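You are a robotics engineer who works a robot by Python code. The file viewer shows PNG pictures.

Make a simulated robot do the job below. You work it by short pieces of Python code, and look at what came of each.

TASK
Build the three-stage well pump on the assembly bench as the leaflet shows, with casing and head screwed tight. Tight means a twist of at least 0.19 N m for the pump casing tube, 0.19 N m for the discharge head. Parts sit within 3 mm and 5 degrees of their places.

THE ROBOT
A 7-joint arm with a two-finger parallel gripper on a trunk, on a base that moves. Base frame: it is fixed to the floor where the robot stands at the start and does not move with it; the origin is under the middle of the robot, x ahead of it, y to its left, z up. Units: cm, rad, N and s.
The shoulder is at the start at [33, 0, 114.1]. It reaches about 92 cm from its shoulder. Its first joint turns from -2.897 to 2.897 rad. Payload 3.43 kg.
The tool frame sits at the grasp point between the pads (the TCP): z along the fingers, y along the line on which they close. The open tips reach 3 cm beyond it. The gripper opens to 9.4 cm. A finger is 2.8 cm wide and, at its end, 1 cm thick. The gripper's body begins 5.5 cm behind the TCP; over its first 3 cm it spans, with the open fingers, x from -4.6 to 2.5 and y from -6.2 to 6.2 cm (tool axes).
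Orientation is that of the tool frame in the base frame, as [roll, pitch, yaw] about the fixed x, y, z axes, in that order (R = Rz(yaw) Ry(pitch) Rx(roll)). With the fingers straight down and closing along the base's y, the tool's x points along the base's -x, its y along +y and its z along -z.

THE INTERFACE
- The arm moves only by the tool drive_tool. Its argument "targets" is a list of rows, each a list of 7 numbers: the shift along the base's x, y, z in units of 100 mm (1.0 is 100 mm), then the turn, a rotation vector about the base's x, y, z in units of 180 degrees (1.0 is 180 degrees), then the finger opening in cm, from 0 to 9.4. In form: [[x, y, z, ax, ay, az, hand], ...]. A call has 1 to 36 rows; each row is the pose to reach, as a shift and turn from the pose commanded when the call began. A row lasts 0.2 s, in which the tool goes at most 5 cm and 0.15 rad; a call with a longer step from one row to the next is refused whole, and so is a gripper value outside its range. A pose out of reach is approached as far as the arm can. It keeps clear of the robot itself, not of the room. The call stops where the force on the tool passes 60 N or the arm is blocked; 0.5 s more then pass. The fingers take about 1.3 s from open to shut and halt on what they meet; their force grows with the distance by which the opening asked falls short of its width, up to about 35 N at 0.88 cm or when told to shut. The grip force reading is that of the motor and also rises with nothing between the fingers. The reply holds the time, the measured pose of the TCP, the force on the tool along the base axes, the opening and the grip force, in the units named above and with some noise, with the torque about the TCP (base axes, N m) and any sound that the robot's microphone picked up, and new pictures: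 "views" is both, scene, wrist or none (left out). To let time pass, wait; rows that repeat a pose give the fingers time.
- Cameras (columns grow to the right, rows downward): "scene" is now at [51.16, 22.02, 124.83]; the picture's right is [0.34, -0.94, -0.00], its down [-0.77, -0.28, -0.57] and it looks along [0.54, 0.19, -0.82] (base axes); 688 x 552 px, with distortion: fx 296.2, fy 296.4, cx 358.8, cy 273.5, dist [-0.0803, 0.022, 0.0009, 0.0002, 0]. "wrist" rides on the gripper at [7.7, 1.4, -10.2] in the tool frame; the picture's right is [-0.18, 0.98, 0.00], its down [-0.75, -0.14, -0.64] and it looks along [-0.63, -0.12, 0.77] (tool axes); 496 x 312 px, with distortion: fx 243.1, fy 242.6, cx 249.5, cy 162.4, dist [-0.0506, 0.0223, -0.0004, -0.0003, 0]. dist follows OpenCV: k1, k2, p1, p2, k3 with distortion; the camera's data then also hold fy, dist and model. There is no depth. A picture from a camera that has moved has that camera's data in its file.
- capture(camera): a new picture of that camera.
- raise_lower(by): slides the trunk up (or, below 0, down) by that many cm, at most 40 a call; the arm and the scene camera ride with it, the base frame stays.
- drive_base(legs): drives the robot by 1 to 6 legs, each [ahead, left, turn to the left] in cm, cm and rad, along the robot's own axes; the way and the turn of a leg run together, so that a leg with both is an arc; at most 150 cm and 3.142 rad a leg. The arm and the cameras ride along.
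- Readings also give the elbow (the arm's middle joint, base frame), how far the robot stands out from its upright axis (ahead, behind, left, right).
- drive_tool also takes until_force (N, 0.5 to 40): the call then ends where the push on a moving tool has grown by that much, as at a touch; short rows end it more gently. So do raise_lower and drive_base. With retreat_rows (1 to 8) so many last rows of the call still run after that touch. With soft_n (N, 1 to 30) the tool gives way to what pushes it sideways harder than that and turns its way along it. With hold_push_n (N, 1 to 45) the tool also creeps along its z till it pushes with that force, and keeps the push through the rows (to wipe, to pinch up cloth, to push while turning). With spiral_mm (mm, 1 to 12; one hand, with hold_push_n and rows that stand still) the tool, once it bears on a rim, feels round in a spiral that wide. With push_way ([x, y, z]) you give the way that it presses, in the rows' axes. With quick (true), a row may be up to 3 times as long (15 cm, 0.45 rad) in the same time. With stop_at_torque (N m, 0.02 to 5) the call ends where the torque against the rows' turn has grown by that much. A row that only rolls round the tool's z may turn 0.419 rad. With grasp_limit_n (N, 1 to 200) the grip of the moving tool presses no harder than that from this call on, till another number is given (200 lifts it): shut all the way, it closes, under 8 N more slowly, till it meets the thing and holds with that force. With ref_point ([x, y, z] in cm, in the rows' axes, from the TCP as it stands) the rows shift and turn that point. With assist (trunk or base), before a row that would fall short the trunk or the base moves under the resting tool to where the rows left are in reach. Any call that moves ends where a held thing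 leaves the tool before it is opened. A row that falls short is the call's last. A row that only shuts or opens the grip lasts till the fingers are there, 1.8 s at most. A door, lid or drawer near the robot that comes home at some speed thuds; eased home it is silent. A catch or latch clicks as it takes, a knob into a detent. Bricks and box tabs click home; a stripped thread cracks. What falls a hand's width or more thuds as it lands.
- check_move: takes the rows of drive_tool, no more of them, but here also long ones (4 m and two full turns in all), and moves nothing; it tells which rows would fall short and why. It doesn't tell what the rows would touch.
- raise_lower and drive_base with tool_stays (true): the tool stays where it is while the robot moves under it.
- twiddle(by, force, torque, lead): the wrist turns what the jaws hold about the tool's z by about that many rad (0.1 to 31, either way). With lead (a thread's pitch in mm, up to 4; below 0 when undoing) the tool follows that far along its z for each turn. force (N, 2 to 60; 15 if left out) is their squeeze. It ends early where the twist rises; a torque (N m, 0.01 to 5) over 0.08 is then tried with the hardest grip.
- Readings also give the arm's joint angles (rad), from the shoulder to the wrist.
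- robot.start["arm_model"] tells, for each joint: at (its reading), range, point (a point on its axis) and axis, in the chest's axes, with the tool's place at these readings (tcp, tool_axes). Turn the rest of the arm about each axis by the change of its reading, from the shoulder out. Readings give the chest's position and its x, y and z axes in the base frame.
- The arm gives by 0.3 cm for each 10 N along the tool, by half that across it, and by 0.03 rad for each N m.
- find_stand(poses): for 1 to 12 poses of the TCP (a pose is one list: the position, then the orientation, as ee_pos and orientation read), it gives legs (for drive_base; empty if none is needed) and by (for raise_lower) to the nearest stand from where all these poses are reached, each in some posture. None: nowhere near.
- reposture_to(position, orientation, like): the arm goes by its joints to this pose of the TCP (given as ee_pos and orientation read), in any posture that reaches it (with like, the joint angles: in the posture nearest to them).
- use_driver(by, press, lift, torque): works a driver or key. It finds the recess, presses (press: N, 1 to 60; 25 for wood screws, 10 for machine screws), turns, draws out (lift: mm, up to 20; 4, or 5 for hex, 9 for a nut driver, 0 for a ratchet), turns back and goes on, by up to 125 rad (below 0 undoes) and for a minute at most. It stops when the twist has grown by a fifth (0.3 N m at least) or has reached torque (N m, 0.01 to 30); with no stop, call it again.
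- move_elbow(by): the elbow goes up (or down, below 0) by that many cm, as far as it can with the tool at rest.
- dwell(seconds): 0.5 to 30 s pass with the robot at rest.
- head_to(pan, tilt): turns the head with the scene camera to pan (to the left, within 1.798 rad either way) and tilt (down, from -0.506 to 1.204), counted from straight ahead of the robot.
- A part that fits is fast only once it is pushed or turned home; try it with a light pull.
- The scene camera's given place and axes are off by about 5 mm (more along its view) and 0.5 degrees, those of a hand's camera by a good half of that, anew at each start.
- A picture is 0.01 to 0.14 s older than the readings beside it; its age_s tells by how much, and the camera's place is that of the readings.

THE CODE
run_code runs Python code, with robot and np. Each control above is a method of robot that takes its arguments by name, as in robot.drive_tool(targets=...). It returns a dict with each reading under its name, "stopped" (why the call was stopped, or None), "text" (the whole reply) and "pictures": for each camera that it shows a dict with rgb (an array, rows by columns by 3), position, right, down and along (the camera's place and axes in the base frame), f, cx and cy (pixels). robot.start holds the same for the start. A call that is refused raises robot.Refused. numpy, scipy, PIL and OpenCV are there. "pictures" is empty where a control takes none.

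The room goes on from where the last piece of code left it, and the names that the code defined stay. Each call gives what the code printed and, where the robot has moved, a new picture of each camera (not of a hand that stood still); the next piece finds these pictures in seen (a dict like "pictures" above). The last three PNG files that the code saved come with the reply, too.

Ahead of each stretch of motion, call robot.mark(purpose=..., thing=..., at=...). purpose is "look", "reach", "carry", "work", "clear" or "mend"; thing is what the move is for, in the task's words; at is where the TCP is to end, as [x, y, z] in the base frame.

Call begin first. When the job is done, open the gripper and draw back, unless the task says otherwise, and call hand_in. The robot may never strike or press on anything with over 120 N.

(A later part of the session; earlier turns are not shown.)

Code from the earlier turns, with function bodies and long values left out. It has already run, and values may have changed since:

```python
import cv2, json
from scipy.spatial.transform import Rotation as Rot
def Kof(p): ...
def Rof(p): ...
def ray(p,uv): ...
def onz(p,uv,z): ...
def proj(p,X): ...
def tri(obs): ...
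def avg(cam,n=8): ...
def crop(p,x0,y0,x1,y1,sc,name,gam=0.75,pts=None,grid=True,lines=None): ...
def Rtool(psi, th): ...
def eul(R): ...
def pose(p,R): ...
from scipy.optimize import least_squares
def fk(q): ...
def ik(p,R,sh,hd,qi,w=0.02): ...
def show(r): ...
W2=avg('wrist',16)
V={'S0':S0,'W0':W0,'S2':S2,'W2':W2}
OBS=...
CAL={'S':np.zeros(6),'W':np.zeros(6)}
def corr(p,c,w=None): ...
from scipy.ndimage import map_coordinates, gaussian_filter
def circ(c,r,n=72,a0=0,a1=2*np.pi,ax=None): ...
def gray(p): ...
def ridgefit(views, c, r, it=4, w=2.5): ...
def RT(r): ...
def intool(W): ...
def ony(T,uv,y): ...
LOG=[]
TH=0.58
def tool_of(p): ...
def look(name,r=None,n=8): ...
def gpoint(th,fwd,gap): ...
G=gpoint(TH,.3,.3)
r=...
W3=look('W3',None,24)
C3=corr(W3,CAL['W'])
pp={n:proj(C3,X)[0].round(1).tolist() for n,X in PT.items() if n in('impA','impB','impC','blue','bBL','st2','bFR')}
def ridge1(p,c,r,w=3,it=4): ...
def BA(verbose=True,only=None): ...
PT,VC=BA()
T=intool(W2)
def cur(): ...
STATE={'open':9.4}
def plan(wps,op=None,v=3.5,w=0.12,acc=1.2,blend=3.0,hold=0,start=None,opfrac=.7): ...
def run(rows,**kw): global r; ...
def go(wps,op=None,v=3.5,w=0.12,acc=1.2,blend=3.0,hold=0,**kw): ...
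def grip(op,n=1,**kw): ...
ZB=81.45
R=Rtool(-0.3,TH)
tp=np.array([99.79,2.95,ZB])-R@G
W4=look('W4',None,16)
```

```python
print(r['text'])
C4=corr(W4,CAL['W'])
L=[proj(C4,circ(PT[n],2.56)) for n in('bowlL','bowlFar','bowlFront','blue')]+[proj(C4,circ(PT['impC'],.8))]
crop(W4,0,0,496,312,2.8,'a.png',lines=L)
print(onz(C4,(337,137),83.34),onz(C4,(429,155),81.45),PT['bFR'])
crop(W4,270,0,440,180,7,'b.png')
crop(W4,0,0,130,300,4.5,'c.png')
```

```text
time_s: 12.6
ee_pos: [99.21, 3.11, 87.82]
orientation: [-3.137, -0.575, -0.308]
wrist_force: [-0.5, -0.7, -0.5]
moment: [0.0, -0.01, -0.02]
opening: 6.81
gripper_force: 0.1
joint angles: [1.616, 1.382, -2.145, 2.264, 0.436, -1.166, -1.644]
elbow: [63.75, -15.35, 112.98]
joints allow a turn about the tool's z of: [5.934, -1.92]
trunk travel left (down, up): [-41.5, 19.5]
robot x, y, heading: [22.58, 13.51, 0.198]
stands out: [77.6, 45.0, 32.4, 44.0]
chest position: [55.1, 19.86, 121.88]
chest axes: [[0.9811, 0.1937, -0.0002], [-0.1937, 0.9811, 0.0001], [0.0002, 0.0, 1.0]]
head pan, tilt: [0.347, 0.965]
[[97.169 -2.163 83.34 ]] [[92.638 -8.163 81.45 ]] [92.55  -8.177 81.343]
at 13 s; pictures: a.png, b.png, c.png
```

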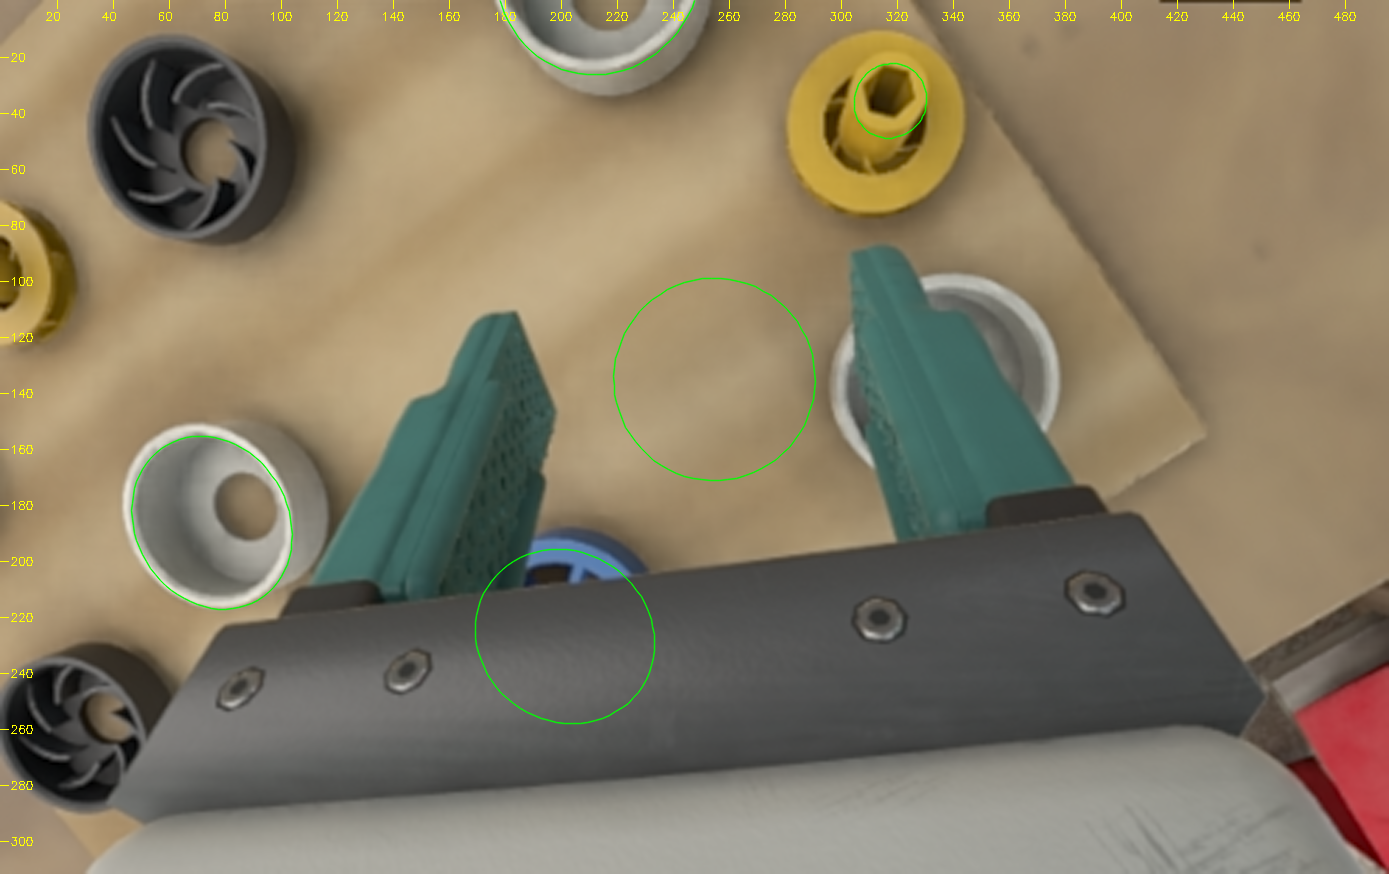

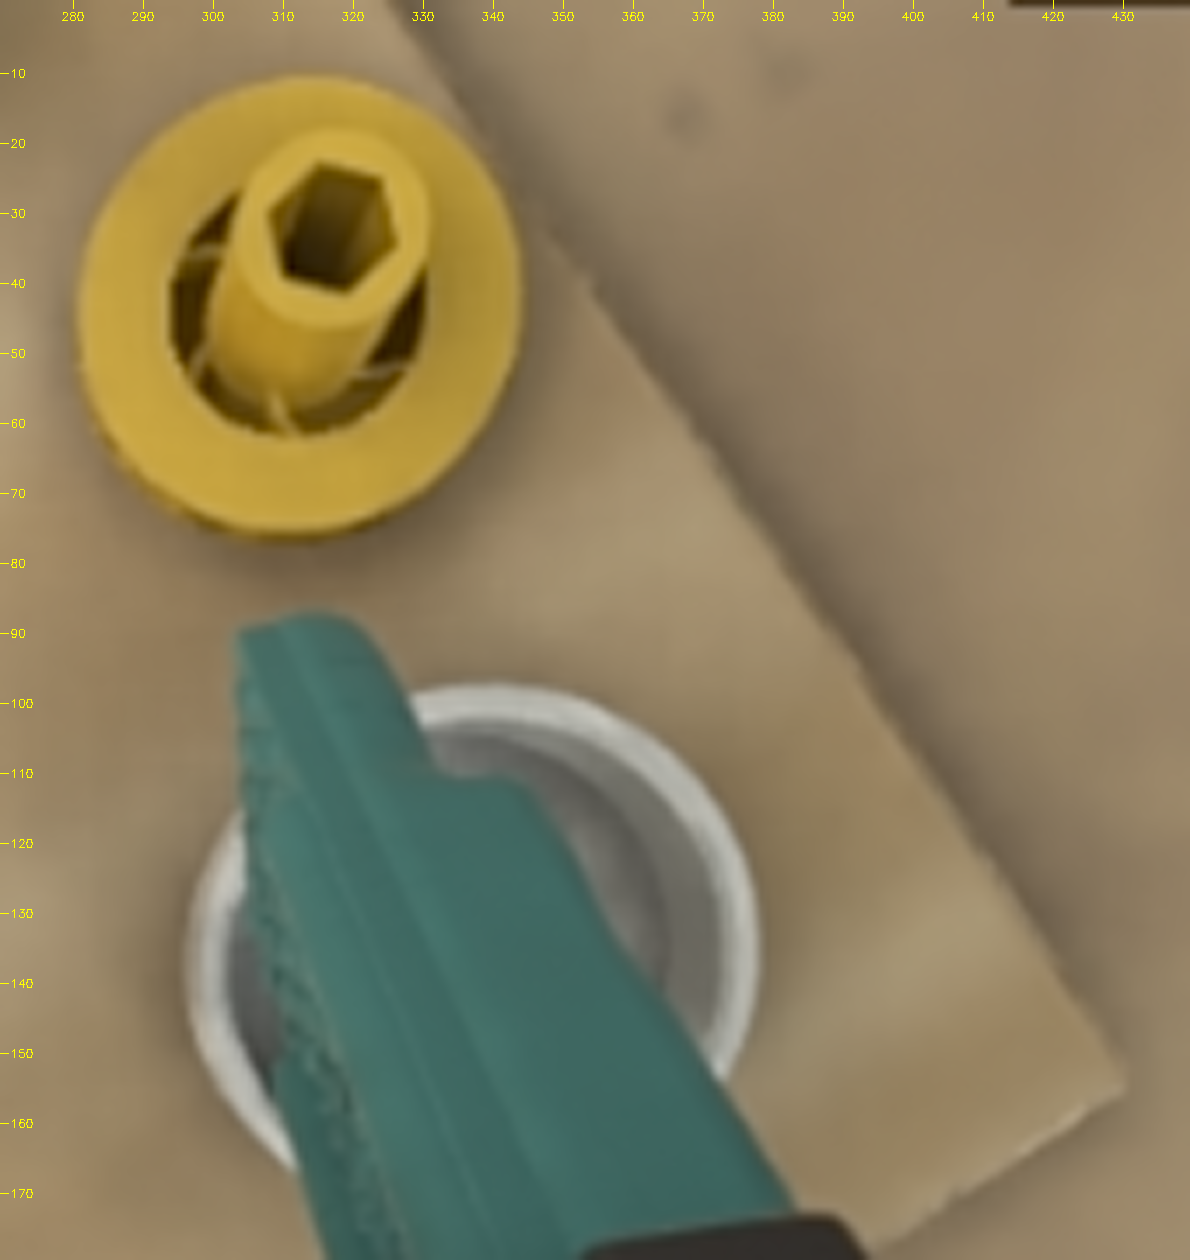

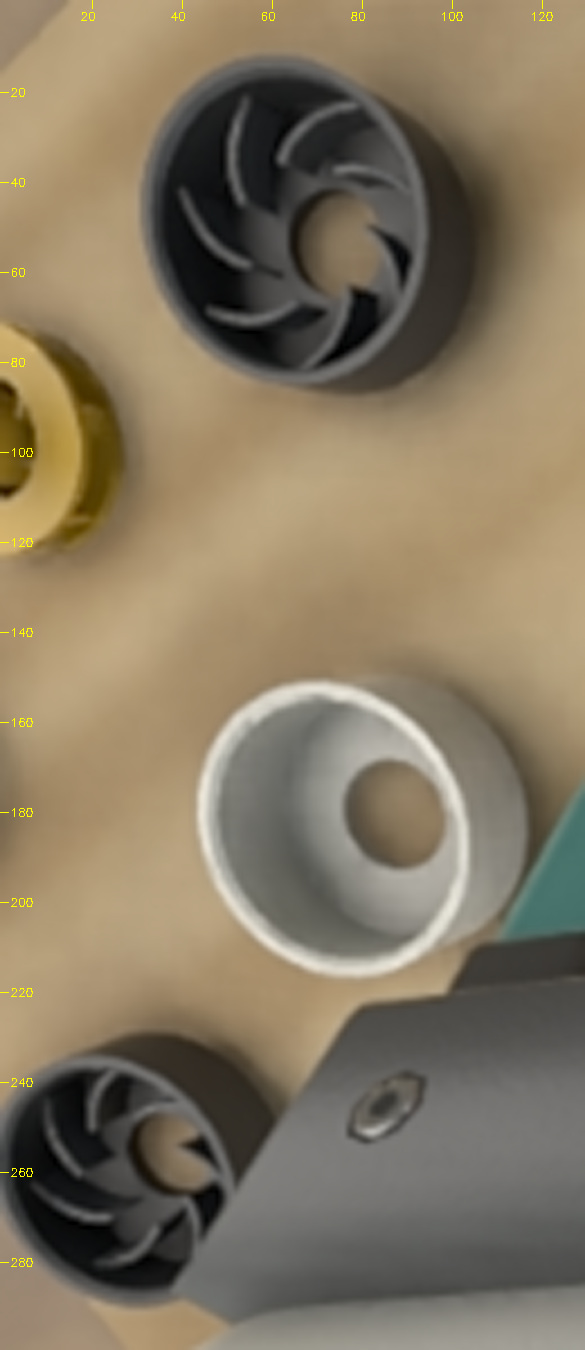

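```python
p=robot.capture(camera='wrist')['pictures']['wrist'];print(p['position'],W4['position'],p['age_s'],W4['age_s'],W3['age_s'],cv2.phaseCorrelate(gray(W4)[:90],(p['rgb']@np.array([.3,.55,.15],np.float32))[:90]))
OBS['impC']['W4']=(317.2,32.2);OBS['bFR']['W4']=(430.6,155.2)
cc,rr=ridge1(C4,PT['bowlL'],2.56,w=5);print(cc,rr);OBS['bowlL']['W4']=tuple(proj(C4,cc)[0])
for n,c,vs in [('difFar',[112.3,13.2,82.9],['W3','W4']),('difFront',[93.5,16.6,82.9],['W4'])]:
    OBS[n]={}
    for v in vs:
        Cv=corr(V[v],CAL['W']);uv={'difFarW3':(143.7,91.2),'difFarW4':(62.7,48.5),'difFrontW4':(25.5,262)}[n+v]
        cc,rr=ridge1(Cv,onz(Cv,uv,82.9)[0],2.56,w=2);print(n,v,cc,rr,proj(Cv,cc))
PT,VC=BA(only=['W3','W4'])
for v in('W2','W3','W4'): print(v,VC[v]['position']-corr(V[v],CAL['W'])['position'],Rot.from_matrix(Rof(VC[v])@Rof(corr(V[v],CAL['W'])).T).as_rotvec()*1000)
T=intool(W2)
print(onz(T,[(163.3,114.5),(179.5,150),(327,86),(326.7,127.5)],3))
print(onz(T,[(184,110.8),(198.4,146.7),(303.3,90)],3))
```

```text
[ 99.79   1.55 100.64] [ 99.79   1.55 100.64] 0.024 0.024 0.045 ((-0.011743838415355867, -0.005729517981407639), 0.9989119648403592)
[102.811  17.796  83.379] 2.5907721810466238
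difFar W3 [112.221  13.46   82.9  ] 2.7362021433514556 [[141.3    90.805]]
difFar W4 [112.461  13.364  82.9  ] 2.6974039672470225 [[60.854 48.514]]
difFront W4 [98.893 26.57  82.9  ] 2.5114646598650854 [[ 25.197 261.713]]
S [ 0.75  -0.011  0.144] [-0.493  0.127  0.301] [0.159 0.189 0.342] [0.113 0.159 0.142]
W [0.216 0.246 0.328] [-0.2    0.062  0.208] [0.052 0.153 0.338] [0.115 0.085 0.124]
b [-0.009  0.045  0.001] cost 34.049600252494415
impA [108.129  27.811  84.155] [0.13 0.06 0.36] {'S0': [-0.0, 0.1], 'W0': [0.0, 0.1], 'S2': [-0.0, 0.3], 'W3': [-0.1, -0.0]}
impB [112.404  21.311  84.165] [0.12 0.06 0.36] {'S0': [0.1, 0.0], 'S2': [-0.1, 0.2], 'W2': [0.0, 0.1], 'W3': [-0.0, -0.0]}
impC [103.612  -3.452  84.232] [0.11 0.03 0.36] {'S0': [0.3, 0.1], 'W2': [-0.1, 0.2], 'W3': [-0.1, -0.0], 'W4': [0.0, 0.1]}
bBL [115.311  34.096  81.239] [0.15 0.11 0.38] {'S0': [-0.3, -0.2], 'W0': [-0.1, -0.1], 'S2': [0.2, 0.2], 'W3': [-0.0, -0.0]}
bFR [92.497 -8.095 81.316] [0.12 0.05 0.36] {'S0': [-0.1, 1.0], 'W0': [0.3, 0.7], 'W2': [0.0, -0.3], 'W4': [0.0, -0.1]}
st2 [122.061  18.702  80.165] [0.16 0.09 0.39] {'S0': [0.1, 0.0], 'S2': [0.2, -0.1], 'W2': [0.3, -0.1], 'W3': [0.1, -0.1]}
head [116.863   5.603  85.518] [0.15 0.06 0.38] {'W3': [0.2, 0.2], 'W2': [-0.0, 0.4], 'S2': [0.0, -0.5]}
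bowlL [102.685  17.725  83.202] [0.11 0.05 0.36] {'S0': [-0.0, -0.0], 'S2': [-0.0, -0.2], 'W2': [-0.1, 0.0], 'W4': [0.0, 0.0]}
bowlFar [110.051   0.973  83.188] [0.12 0.04 0.37] {'S0': [0.1, -0.1], 'W2': [0.2, -0.1], 'W3': [0.0, -0.0]}
bowlFront [99.815  2.961 83.221] [0.11 0.03 0.36] {'S0': [0.1, -0.0], 'W2': [0.2, -0.0], 'W3': [0.1, -0.0]}
W2 [-0.005 -0.002 -0.004] [-0.224  0.209  0.339]
W3 [ 0.029 -0.007  0.005] [-0.038 -0.954 -0.293]
W4 [-0.03   0.007 -0.007] [0.145 0.447 0.125]
[[ 1.161 -4.869  3.   ]
 [-1.597 -4.891  3.   ]
 [ 1.123  4.889  3.   ]
 [-1.663  4.901  3.   ]]
[[ 1.153 -3.541  3.   ]
 [-1.577 -3.541  3.   ]
 [ 1.126  3.559  3.   ]]
at 13 s; pictures: none, as the robot has not moved
```

```python
def edgepts(p,a,b,n=20,w=3,ch=None):
    # subpixel edge of the teal finger along a segment
    f=p['f32'];g=(f[...,1]-f[...,0]) if ch is None else ch
    a=np.array(a,float);b=np.array(b,float);u=a+(b-a)*np.linspace(0,1,n)[:,None];d=(b-a)/np.linalg.norm(b-a);nn=np.array([-d[1],d[0]])
    t=np.linspace(-w,w,61);S=u[:,None]+nn*t[None,:,None];v=map_coordinates(g,[S[...,1],S[...,0]],order=3);dv=abs(np.gradient(v,axis=1))**2
    return u+nn*((dv*t).sum(1)/dv.sum(1))[:,None]
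E={(9.41,-1):edgepts(W3,(166,120),(177,144),ch=gray(W3)),(6.81,-1):edgepts(W4,(186.3,116),(196.3,141),ch=gray(W4)),(9.41,1):edgepts(W3,(326.4,90),(326.4,122),ch=gray(W3)),(6.81,1):edgepts(W4,(303.3,93),(304.3,112),ch=gray(W4))}
T=intool(W2)
for z in (3,2.7,2.5): print(z,{k:onz(T,e,z)[:,1].mean().round(3) for k,e in E.items()})
cc,rr=ridge1(VC['W4'],np.array([97.15,-2.15,83.2]),2.56,w=3);print(cc,rr)
crop(W4,270,70,400,190,7,'a.png',lines=[proj(VC['W4'],circ(cc,rr))])
```

```text
3 {(9.41, -1): np.float64(-4.85), (6.81, -1): np.float64(-3.534), (9.41, 1): np.float64(4.848), (6.81, 1): np.float64(3.549)}
2.7 {(9.41, -1): np.float64(-4.704), (6.81, -1): np.float64(-3.417), (9.41, 1): np.float64(4.773), (6.81, 1): np.float64(3.504)}
2.5 {(9.41, -1): np.float64(-4.606), (6.81, -1): np.float64(-3.339), (9.41, 1): np.float64(4.723), (6.81, 1): np.float64(3.474)}
[96.989 -2.076 83.2  ] 2.580889680432279
at 13 s; pictures: a.png
```

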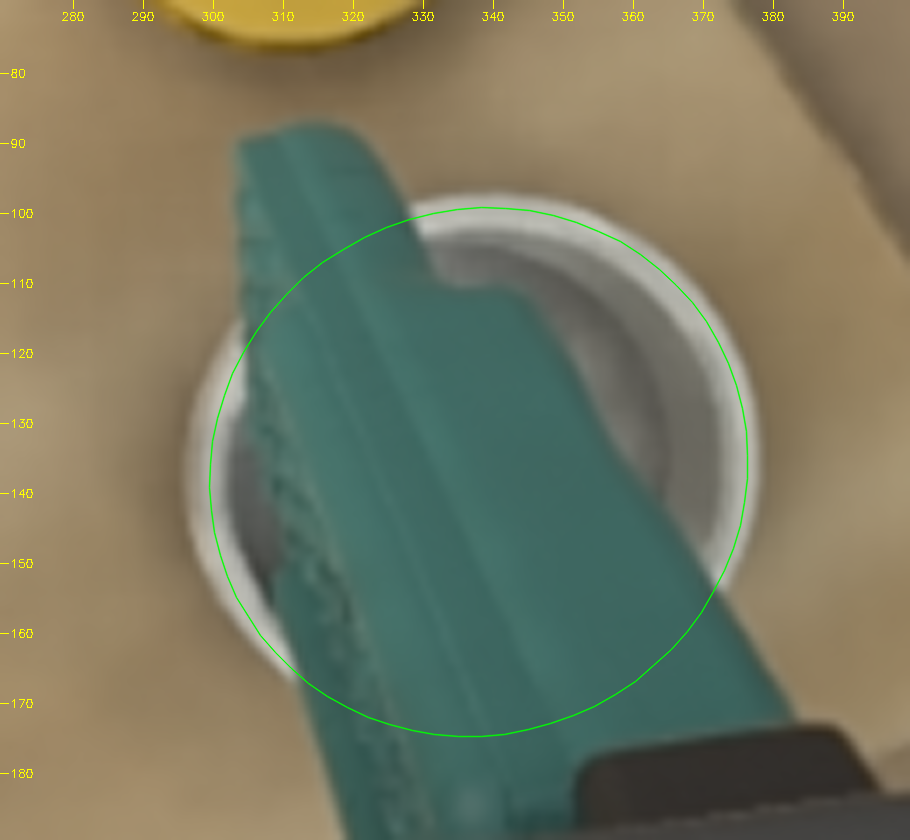

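```python
def gpoint(th,fwd,gap):
    up=np.array([np.sin(th),0,-np.cos(th)]);h=np.array([np.cos(th),0,np.sin(th)])
    return np.array([-1.55,0,3])+fwd*h-gap*up
ZB=81.3;G=gpoint(TH,.3,.3)
R=Rtool(-0.3,TH);tp=np.array([96.99,-2.08,ZB])-R@G
robot.mark(purpose='reach',thing='first stage bowl',at=tp.tolist())
go([(tp+[0,0,2.4],R)],op=6.8,hold=1)
W5=look('W5',None,12);C5=corr(W5,CAL['W'])
cc,rr=ridge1(C5,np.array([97.,-2.08,83.2]),2.56,w=4);print(cc,rr)
crop(W5,150,50,380,230,5,'a.png',lines=[proj(C5,circ(cc,rr))])
```

```text
n 6 t 14.2 stop: None | tcp [96.361 -1.976 87.474] psi -0.303 th 0.583 side 0.0008 F [-0.1, 0.0, 0.3] M [0.02, 0.01, -0.01] open 6.81 gf 0.0
   >> joints allow a turn about the tool's z of: [6.109, -1.92]
W5 tcp [96.361 -1.976 87.474] psi -0.303 th 0.583 side 0.0008
[97.002 -2.168 83.2  ] 2.593853508931933
at 14 s; pictures: scene, wrist, a.png
```

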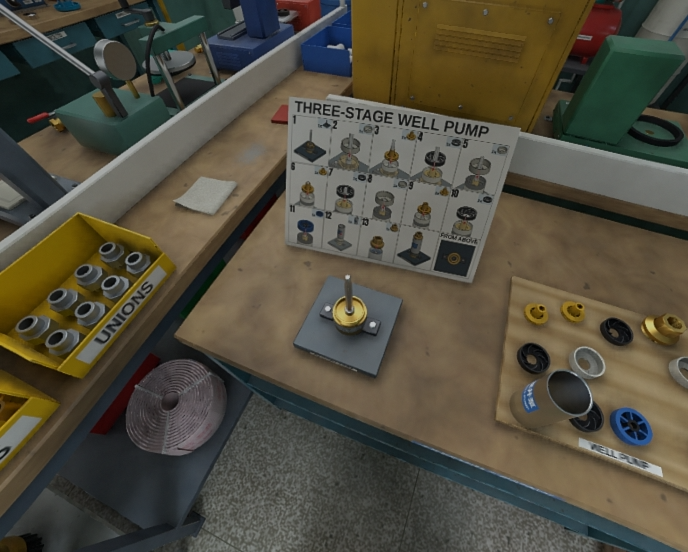

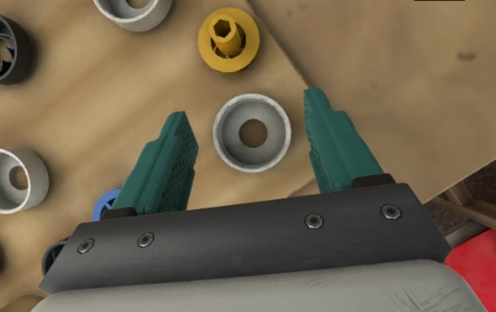

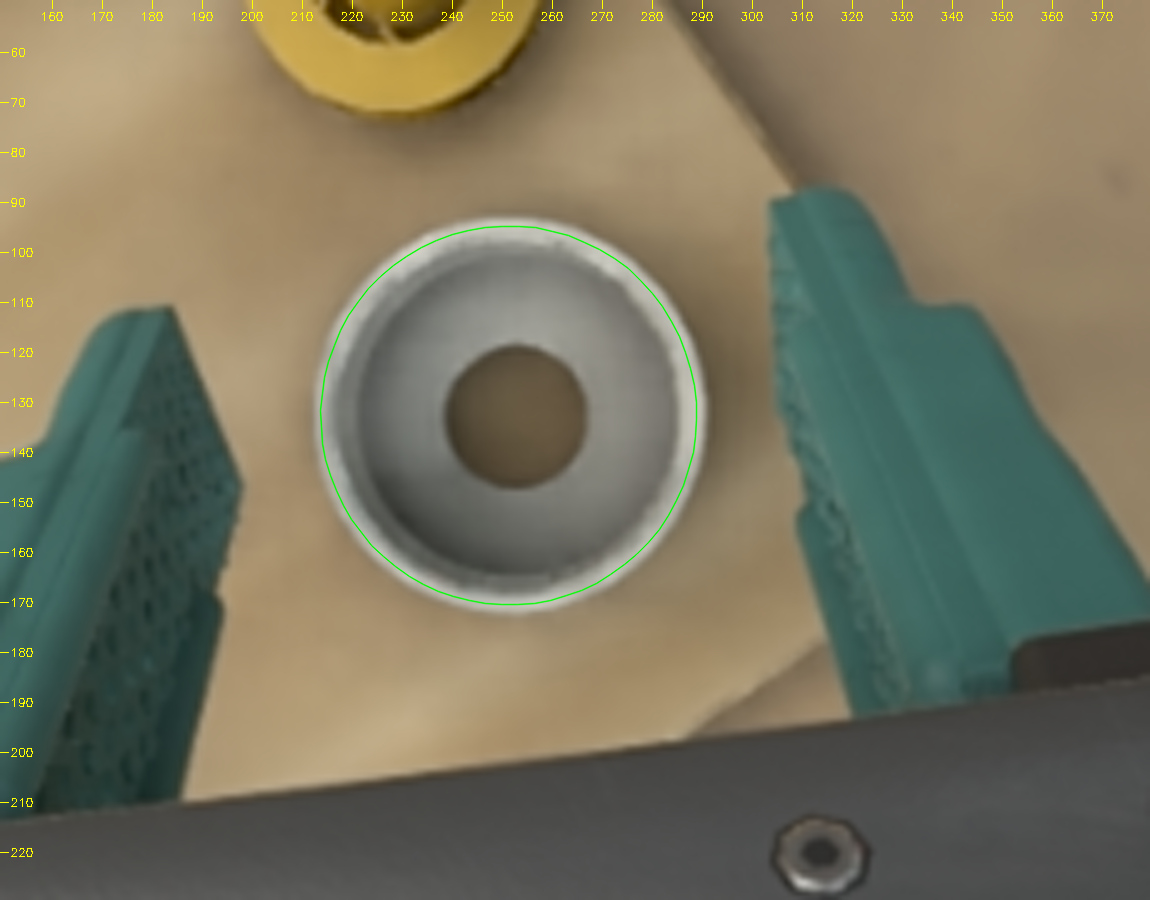

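```python
G=gpoint(TH,.35,.45)
tp=np.array([97.0,-2.16,ZB])-R@G
go([(tp,R)],v=1.2,acc=.6,until_force=5)
W6=look('W6',None,12);C6=corr(W6,CAL['W'])
cc,rr=ridge1(C6,np.array([97.,-2.16,83.2]),2.58,w=3);print(cc,rr)
if np.linalg.norm(cc[:2]-[97,-2.16])<.25:
    grip(0,grasp_limit_n=18)
    W7=look('W7',None,12);C7=corr(W7,CAL['W'])
    cc,rr=ridge1(C7,cc,2.58,w=3);print(cc,rr)
    crop(W7,150,50,380,230,5,'a.png',lines=[proj(C7,circ(cc,rr))])
```

```text
n 4 t 15.8 stop: None | tcp [96.211 -1.875 84.996] psi -0.295 th 0.582 side -0.0002 F [-0.4, 0.0, 0.6] M [0.02, -0.02, -0.04] open 6.81 gf 0.0
   >> joints allow a turn about the tool's z of: [6.109, -1.92]
W6 tcp [96.211 -1.875 84.996] psi -0.295 th 0.582 side -0.0002
[96.922 -2.157 83.2  ] 2.586972506630077
n 1 t 17.3 stop: None | tcp [96.206 -1.923 85.016] psi -0.295 th 0.582 side -0.0002 F [-0.6, -0.1, 0.9] M [0.0, -0.01, -0.01] open 5.21 gf 16.7
   >> mean force: [0.04, -0.11, 0.15]
   >> joints allow a turn about the tool's z of: [6.109, -1.92]
W7 tcp [96.206 -1.923 85.016] psi -0.295 th 0.582 side -0.0002
[96.898 -2.169 83.2  ] 2.5852699272404833
at 17 s; pictures: scene, wrist, a.png
```

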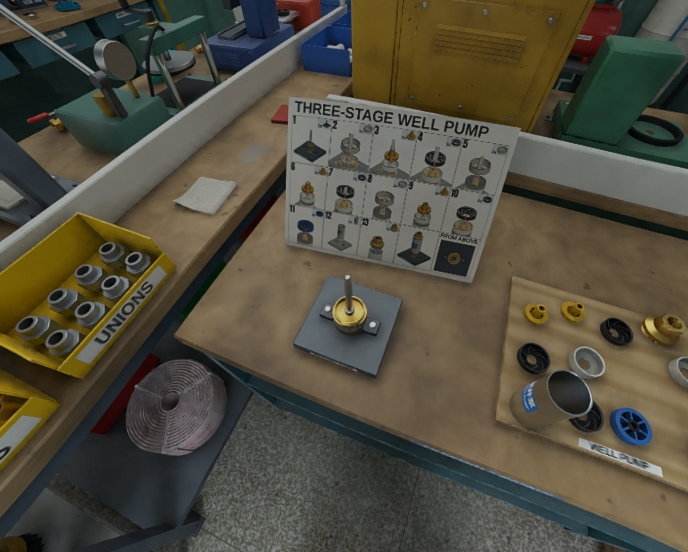

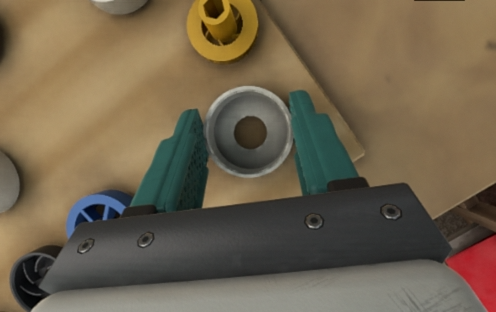

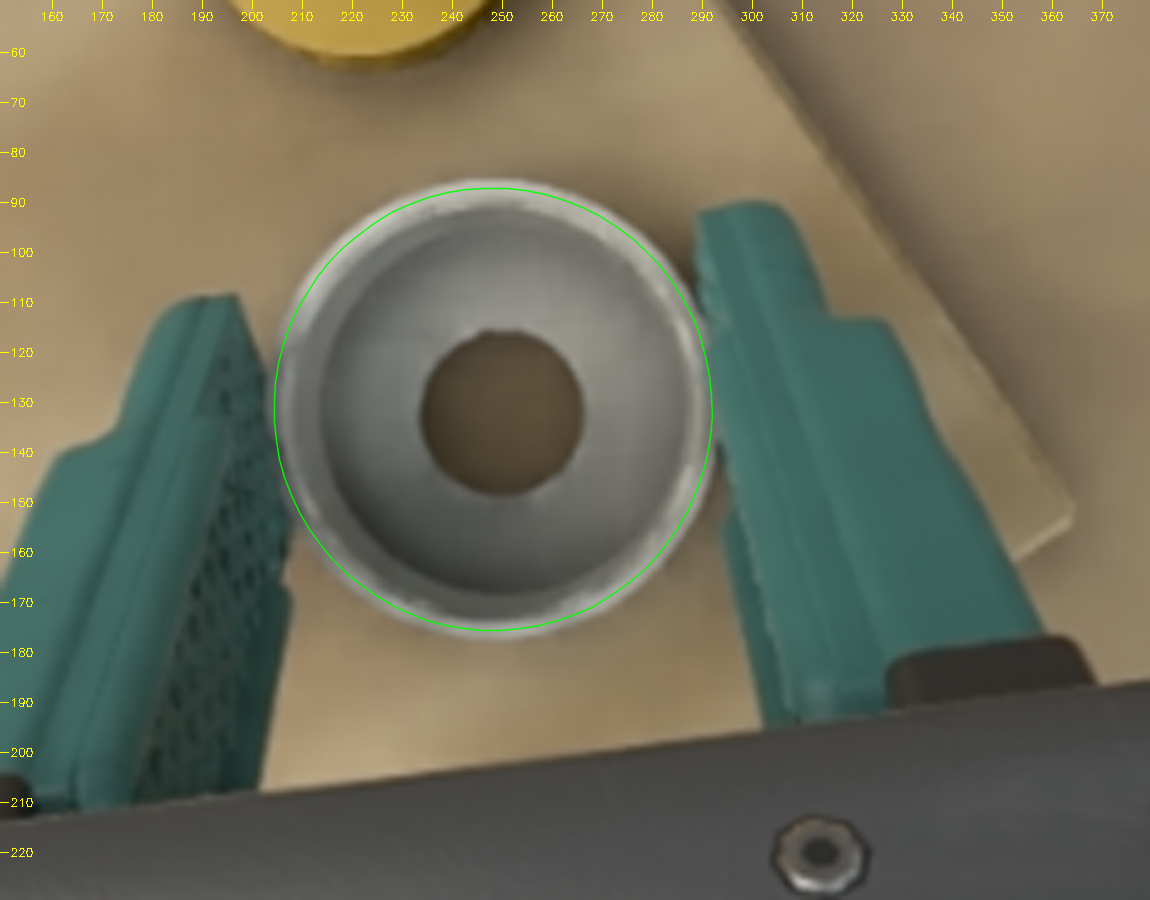

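```python
Rg,pg=tool_of(W7)
HELD={'top':Rg.T@(cc-pg),'up':Rg.T@np.array([0,0,1.])};HELD['bot']=HELD['top']-1.9*HELD['up'];print(HELD)
def Rup(psi,up):
    # tool orientation with the held part's axis vertical and heading psi
    R=Rtool(psi,np.arctan2(up[0],-up[2]));u=R@up;v=np.cross(u,[0,0,1]);return Rot.from_rotvec(v).as_matrix()@R
AX=PT['tip'][:2].copy();ZT=PT['tip'][2];print(AX,ZT)
PSI=0.3
Rf=Rup(PSI,HELD['up']);hd=np.array([np.cos(PSI),np.sin(PSI),0])
tf=np.r_[AX,ZT+1.5]-Rf@HELD['bot']
wps=[(pg+[0,0,8],Rg),([102,12,102.5],Rtool(-.15,TH)),([99,35,103],Rtool(0.05,TH)),(tf-4.8*hd,Rf)]
rows=plan(wps,blend=8,hold=1);print(len(rows),robot.check_move(targets=rows)['text'])
```

```text
{'top': array([-0.384,  0.035,  1.921]), 'up': array([ 0.549, -0.   , -0.836]), 'bot': array([-1.428,  0.036,  3.509])}
[88.75 58.14] 96.62321519677484
26 every row is in reach
at 17 s; pictures: scene, wrist
```

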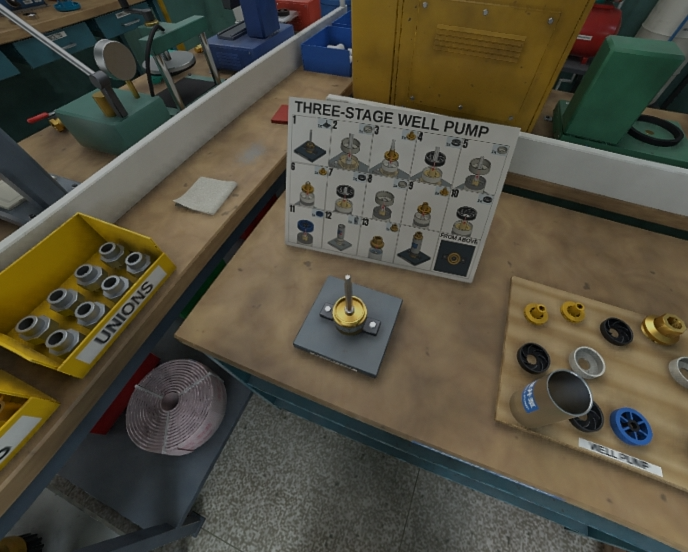

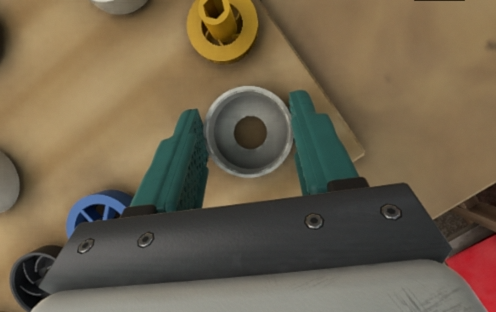

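```python
lf=np.array([-hd[1],hd[0],0])
wps=[(pg+[0,0,9],Rg),([101,12,102.5],Rtool(-.15,TH)),([97,33,103],Rtool(0.05,TH)),(tf-4.0*hd-5*lf,Rf)]
rows=plan(wps,blend=8,hold=1);t=robot.check_move(targets=rows)['text'];print(t)
if t.startswith('every'):
    robot.mark(purpose='carry',thing='first stage bowl onto the shaft',at=(tf-[0,0,12.3]).tolist())
    run(rows);print(r['joint angles'],r['elbow'])
    W8=look('W8',None,16);C8=corr(W8,CAL['W'])
    R8,p8=tool_of(W8)
    crop(W8,110,30,320,190,6,'a.png',lines=[proj(C8,circ(p8+R8@HELD['top'],2.585,ax=R8@HELD['up']))],pts=proj(C8,[PT['tip'],PT['boltL'],PT['boltR'],PT['plBR'],PT['plBL']]))
```

```text
every row is in reach
n 25 t 22.4 stop: None | tcp [ 85.769  51.971 101.864] psi 0.294 th 0.574 side -0.0014 F [1.1, -0.1, -0.4] M [0.0, -0.01, 0.01] open 5.21 gf 16.9
   >> joints allow a turn about the tool's z of: [4.189, -2.094]
[0.316, 1.541, -1.785, 2.48, 0.878, -1.744, -1.082] [92.45, 19.09, 120.26]
W8 tcp [ 85.769  51.971 101.864] psi 0.294 th 0.574 side -0.0014
at 22 s; pictures: scene, wrist, a.png
```

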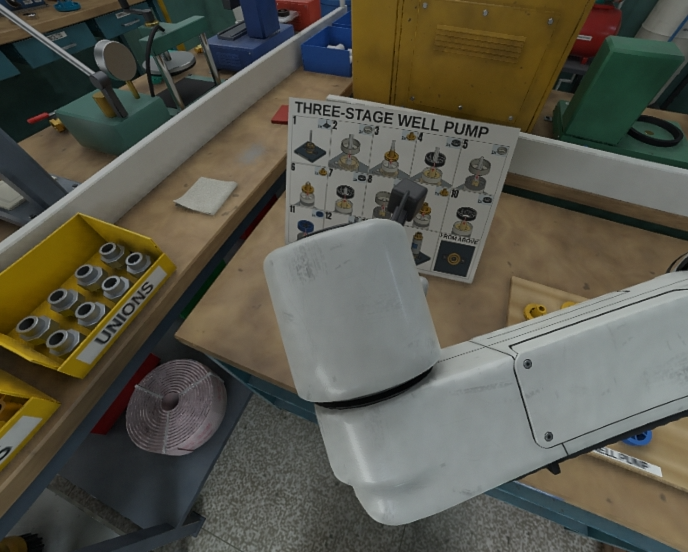

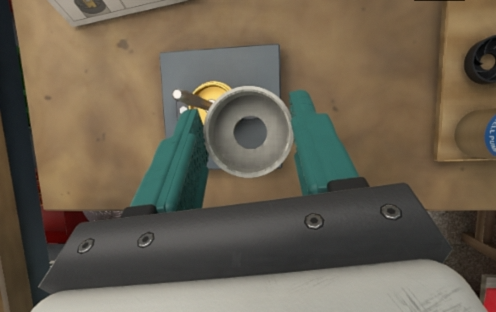

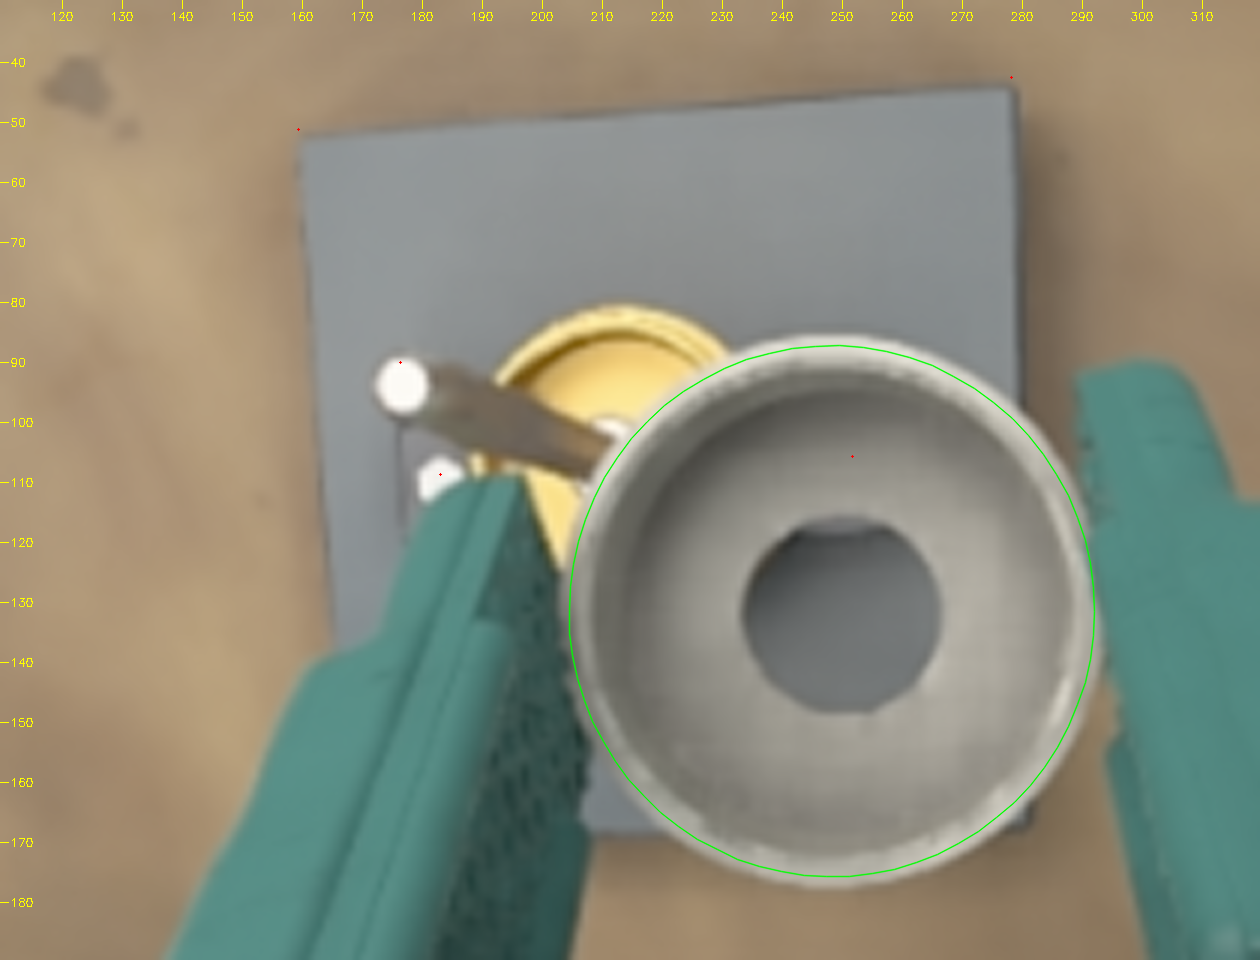

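```python
def blob(p,uv,rad=7,ch=2):
    g=p['f32'][...,ch];u,v=uv
    for k in range(3):
        yy,xx=np.mgrid[:g.shape[0],:g.shape[1]];m=(xx-u)**2+(yy-v)**2<rad**2
        hi=g[m].max();lo=np.percentile(g[m],45);w=np.clip((g-(lo+.35*(hi-lo)))/(.4*(hi-lo)),0,1)*m
        u=(w*xx).sum()/w.sum();v=(w*yy).sum()/w.sum()
    return (u,v),np.sqrt(w.sum()/np.pi)
uv,rad=blob(W8,(176.7,93.8));print(uv,rad)
OBS['tip']['W8']=uv;OBS['plBR']['W8']=(278.3,44.2);OBS['plBL']['W8']=(159.7,52.4)
PT,VC=BA(only=['W8'])
C8=corr(W8,CAL['W']);ZT=PT['tip'][2];AX=onz(C8,uv,ZT)[0][:2];print(AX,ZT)
C7=corr(W7,CAL['W']);cc,rr=ridge1(C7,np.r_[cc[:2],PT['bowlFront'][2]],2.58,w=3);print(cc,rr)
HELD['top']=Rg.T@(cc-pg);HELD['bot']=HELD['top']-1.9*HELD['up'];print(HELD)
tf=np.r_[AX,ZT+0.8]-Rf@HELD['bot']
go([(tf,Rf)],hold=1)
W9=look('W9',None,24);C9=corr(W9,CAL['W'])
crop(W9,220,102,280,162,16,'a.png',pts=proj(C9,[np.r_[AX,ZT]]))
```

```text
(np.float64(176.63698907828615), np.float64(93.62204504607762)) 4.0811443
S [ 0.701  0.163 -0.042] [-0.438  0.062  0.088] [0.13  0.126 0.265] [0.101 0.134 0.073]
W [0.196 0.245 0.192] [-0.266  0.137  0.032] [0.047 0.128 0.286] [0.098 0.061 0.066]
b [ 0.058  0.015 -0.   ] cost 35.866069941180896
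plBR [97.505 51.664 82.238] [0.11 0.07 0.35] {'S0': [-0.1, -0.2], 'S2': [0.2, 0.1], 'W2': [-0.0, -0.1], 'W8': [-0.1, -0.0]}
plBL [94.885 67.124 82.18 ] [0.13 0.16 0.42] {'S0': [0.3, 0.0], 'S2': [0.1, -0.0], 'W8': [-0.1, 0.0]}
tip [88.476 58.091 96.734] [0.09 0.08 0.32] {'S0': [-0.0, -0.1], 'S2': [-0.1, 0.1], 'W8': [0.0, -0.0]}
[88.471 58.091] 96.73424629565308
[96.895 -2.175 83.326] 2.5870363129042846
{'top': array([-0.316,  0.041,  1.815]), 'up': array([ 0.549, -0.   , -0.836]), 'bot': array([-1.36 ,  0.042,  3.403])}
n 6 t 23.8 stop: None | tcp [ 87.637  58.04  101.138] psi 0.304 th 0.583 side -0.0022 F [0.1, 0.2, -0.7] M [0.0, 0.02, -0.01] open 5.21 gf 16.7
   >> joints allow a turn about the tool's z of: [4.363, -2.094]
W9 tcp [ 87.637  58.04  101.138] psi 0.304 th 0.583 side -0.0022
at 24 s; pictures: scene, wrist, a.png
```

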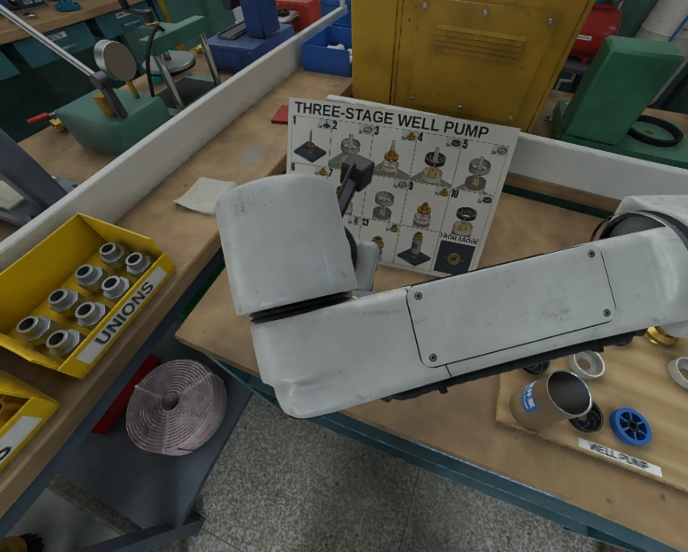

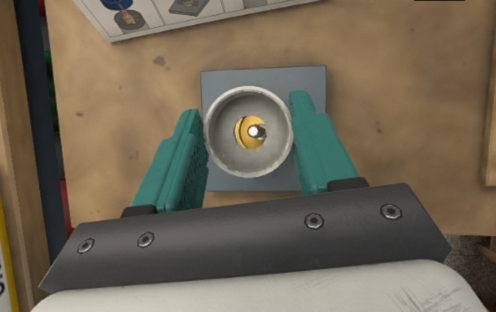

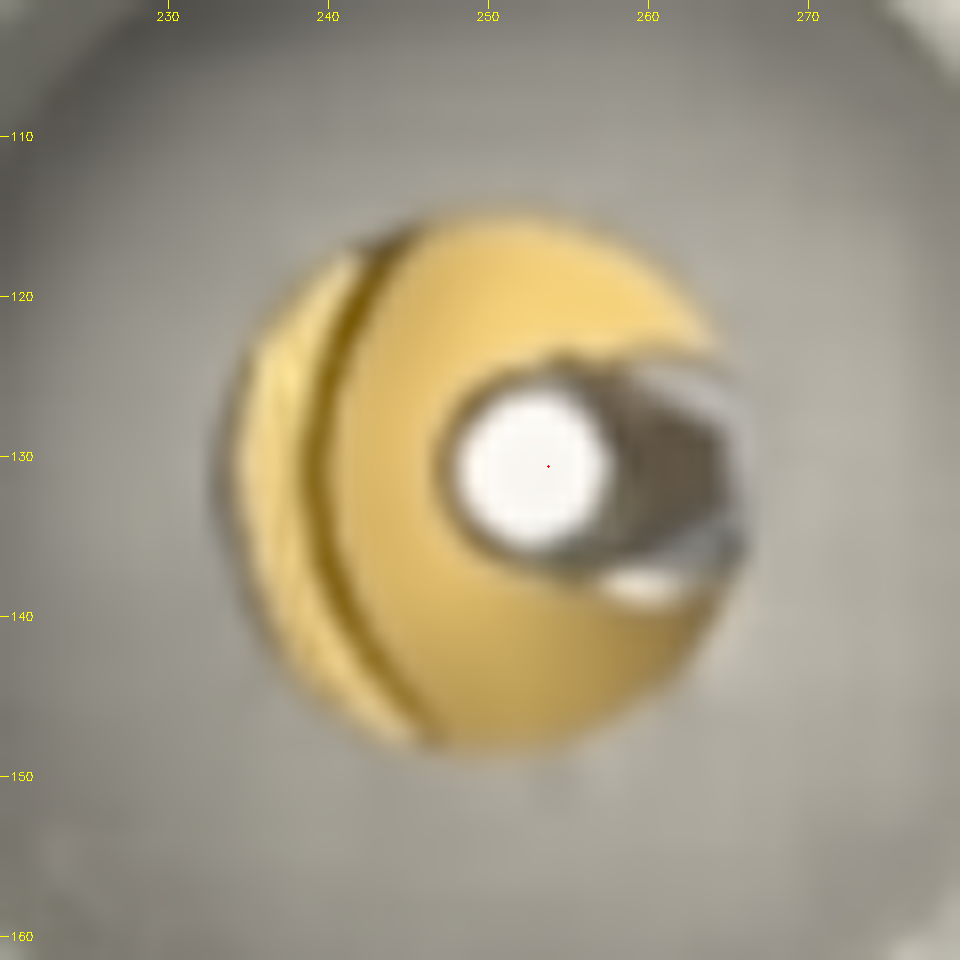

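```python
uv,rad=blob(W9,(252.8,130.6));print(uv,rad,onz(C9,uv,ZT));OBS['tip']['W9']=uv
print('ring',tri([(VC['S0'],(248.8,185)),(VC['S2'],(349.3,310.2))]),'collar',tri([(VC['S0'],(248.1,183.8)),(VC['S2'],(349.1,309.3))]))
AX=onz(C9,uv,ZT)[0][:2]
tf=np.r_[AX,87.4]-Rf@HELD['bot']
go([(tf,Rf)],v=1.6,acc=.6,hold=1);print(r['joint angles'],r['elbow'])
W10=look('W10',None,24);C10=corr(W10,CAL['W'])
crop(W10,150,70,310,190,8,'a.png',pts=proj(C10,[np.r_[AX,ZT],np.r_[AX,86.4]]))
```

```text
(np.float64(252.75494724680956), np.float64(130.81222437495413)) 4.2848835 [[88.45  58.159 96.734]]
ring (array([88.281, 57.925, 86.815]), [array([-0.1 ,  0.05]), array([ 0.12, -0.05])]) collar (array([88.271, 57.964, 87.119]), [array([-0.04,  0.02]), array([ 0.05, -0.02])])
n 11 t 26.0 stop: None | tcp [87.833 57.981 90.978] psi 0.302 th 0.584 side 0.0045 F [-0.8, 0.0, -0.1] M [0.03, 0.04, 0.01] open 5.21 gf 16.9
   >> joints allow a turn about the tool's z of: [5.236, -2.443]
[0.171, 1.4, -1.995, 2.175, 0.653, -1.59, -1.098] [91.44, 23.89, 114.13]
W10 tcp [87.833 57.981 90.978] psi 0.302 th 0.584 side 0.0045
at 26 s; pictures: scene, wrist, a.png
```

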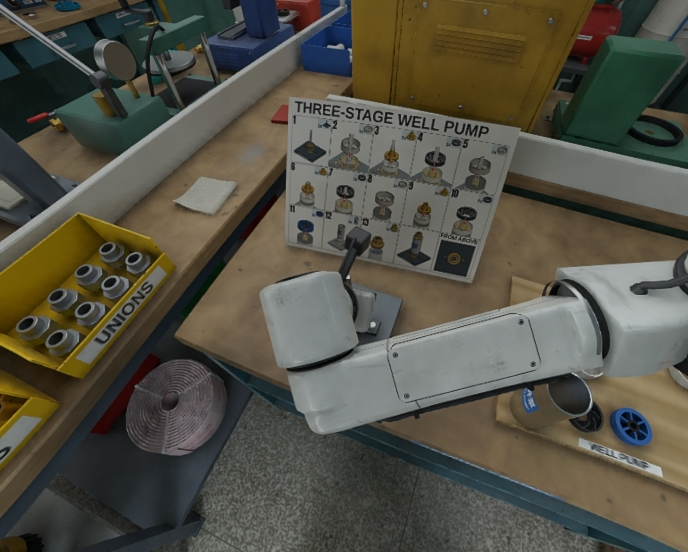

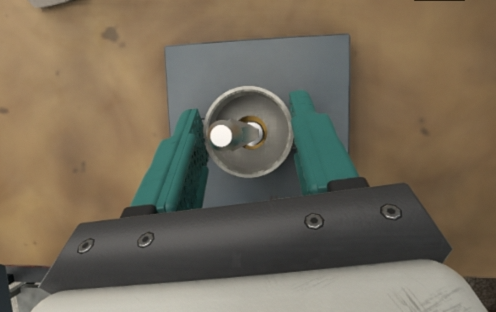

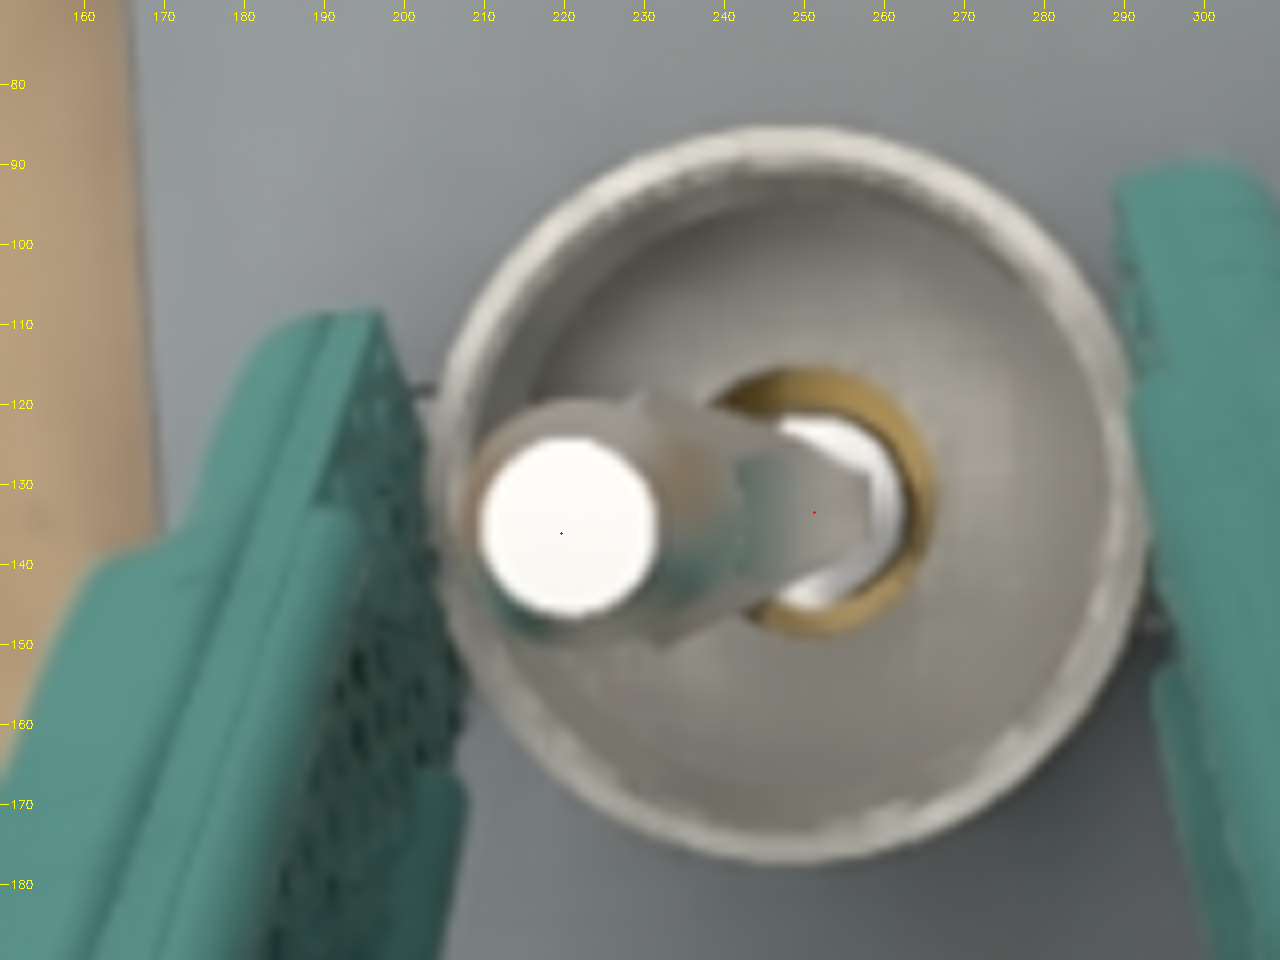

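```python
def edge1(p,c,r,sign=0,w=3,it=4,ch=None,arc=None,fixr=False,ax=None,n=90):
    # circle on a horizontal plane; sign>0: brighter outward. arc: picture angles (deg, 0=right, 90=down)
    x=np.r_[c[:2],r];z=c[2];g=gray(p) if ch is None else ch
    for k in range(it):
        u=proj(p,circ([*x[:2],z],x[2],n+1)[:-1]);nn=proj(p,circ([*x[:2],z],x[2]+.01,n+1)[:-1])-u;nn/=np.linalg.norm(nn,axis=1)[:,None]
        t=np.linspace(-w,w,61);S=u[:,None]+nn[:,None]*t[None,:,None]
        if sign==0 and ch is None: dv=np.sqrt(sum(np.gradient(map_coordinates(p['f32'][...,i],[S[...,1],S[...,0]],order=3,mode='nearest'),axis=1)**2 for i in range(3)))
        else:
            dv=np.gradient(map_coordinates(g,[S[...,1],S[...,0]],order=3,mode='nearest'),axis=1);dv=dv*sign if sign else abs(dv)
        j=dv.argmax(1);ok=(j>0)&(j<60)&(u[:,0]<g.shape[1]-3)&(u[:,0]>2)&(u[:,1]>2)
        if arc is not None:
            an=np.degrees(np.arctan2(nn[:,1],nn[:,0]));ok&=np.any([((an-a)%360)<=((b-a)%360) for a,b in arc],axis=0)
        E=onz(p,S[np.arange(n),j][ok],z)[:,:2]
        s=least_squares(lambda y:np.linalg.norm(E-y[:2],axis=1)-(r if fixr else y[2]),x,loss='cauchy',f_scale=.02);x=s.x;w=max(1.5,w*.7)
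    return np.r_[x[:2],z],x[2],float(np.median(abs(s.fun)))
uv,rad=blob(W10,(220.6,135.3),rad=17);OBS['tip']['W10']=uv;print(uv,rad)
print(tri([(corr(V[v],CAL['W']),OBS['tip'][v]) for v in('W8','W9','W10')]))
Rn,pn=tool_of(W10);top=pn+Rn@HELD['top'];bot=pn+Rn@HELD['bot'];print('top',top,'bot',bot,'up',Rn@HELD['up'])
print('tip',edge1(C10,np.r_[AX,ZT],.31,-1))
print('collar',edge1(C10,np.r_[AX,87.1],.8,-1,ch=W10['f32'][...,2],arc=[(-100,100)]))
print('hole',edge1(C10,bot+[0,0,.3],1.07,1,ch=W10['f32'][...,2],arc=[(-125,110)]))
print('rim',edge1(C10,top,2.7,-1,arc=[(-150,-20),(20,130)]))
for z,uvs in[(94.9,[(230.6,118.6),(232.4,150.5)]),(87.1,[(257.8,128.5),(258.3,137.3)])]:
    X=onz(C10,uvs,z);d=X[0]-X[1];print(X,X.mean(0),np.linalg.norm(d),np.degrees(np.arctan2(d[1],d[0])))
d=PT['plBL']-PT['plFL']+PT['plBR']-PT['plFR'];print(np.degrees(np.arctan2(d[1],d[0])))
```

```text
(np.float64(220.59525214359354), np.float64(135.2682883394251)) 10.705896
(array([88.469, 58.17 , 96.562]), [array([-0.11,  0.24]), array([ 0.1 , -0.28]), array([0.08, 0.08])])
top [88.551 58.151 89.289] bot [88.557 58.144 87.389] up [-0.003  0.004  1.   ]
tip (array([88.472, 58.138, 96.734]), np.float64(0.31295574460029246), 0.0028240919754867755)
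collar (array([88.498, 58.118, 87.1  ]), np.float64(0.7576837739281028), 0.006623538322199807)
hole (array([88.525, 58.172, 87.689]), np.float64(1.114482705118378), 0.009521880912234493)
rim (array([88.549, 58.156, 89.289]), np.float64(2.683363154949399), 0.005612796708850176)
[[89.036 58.241 94.9  ]
 [87.914 58.024 94.9  ]] [88.475 58.132 94.9  ] 1.1422334759319601 10.97212050603952
[[88.864 57.711 87.1  ]
 [88.285 57.591 87.1  ]] [88.575 57.651 87.1  ] 0.5917087535290134 11.679898356705902
9.820956777090478
at 26 s; pictures: none, as the robot has not moved
```

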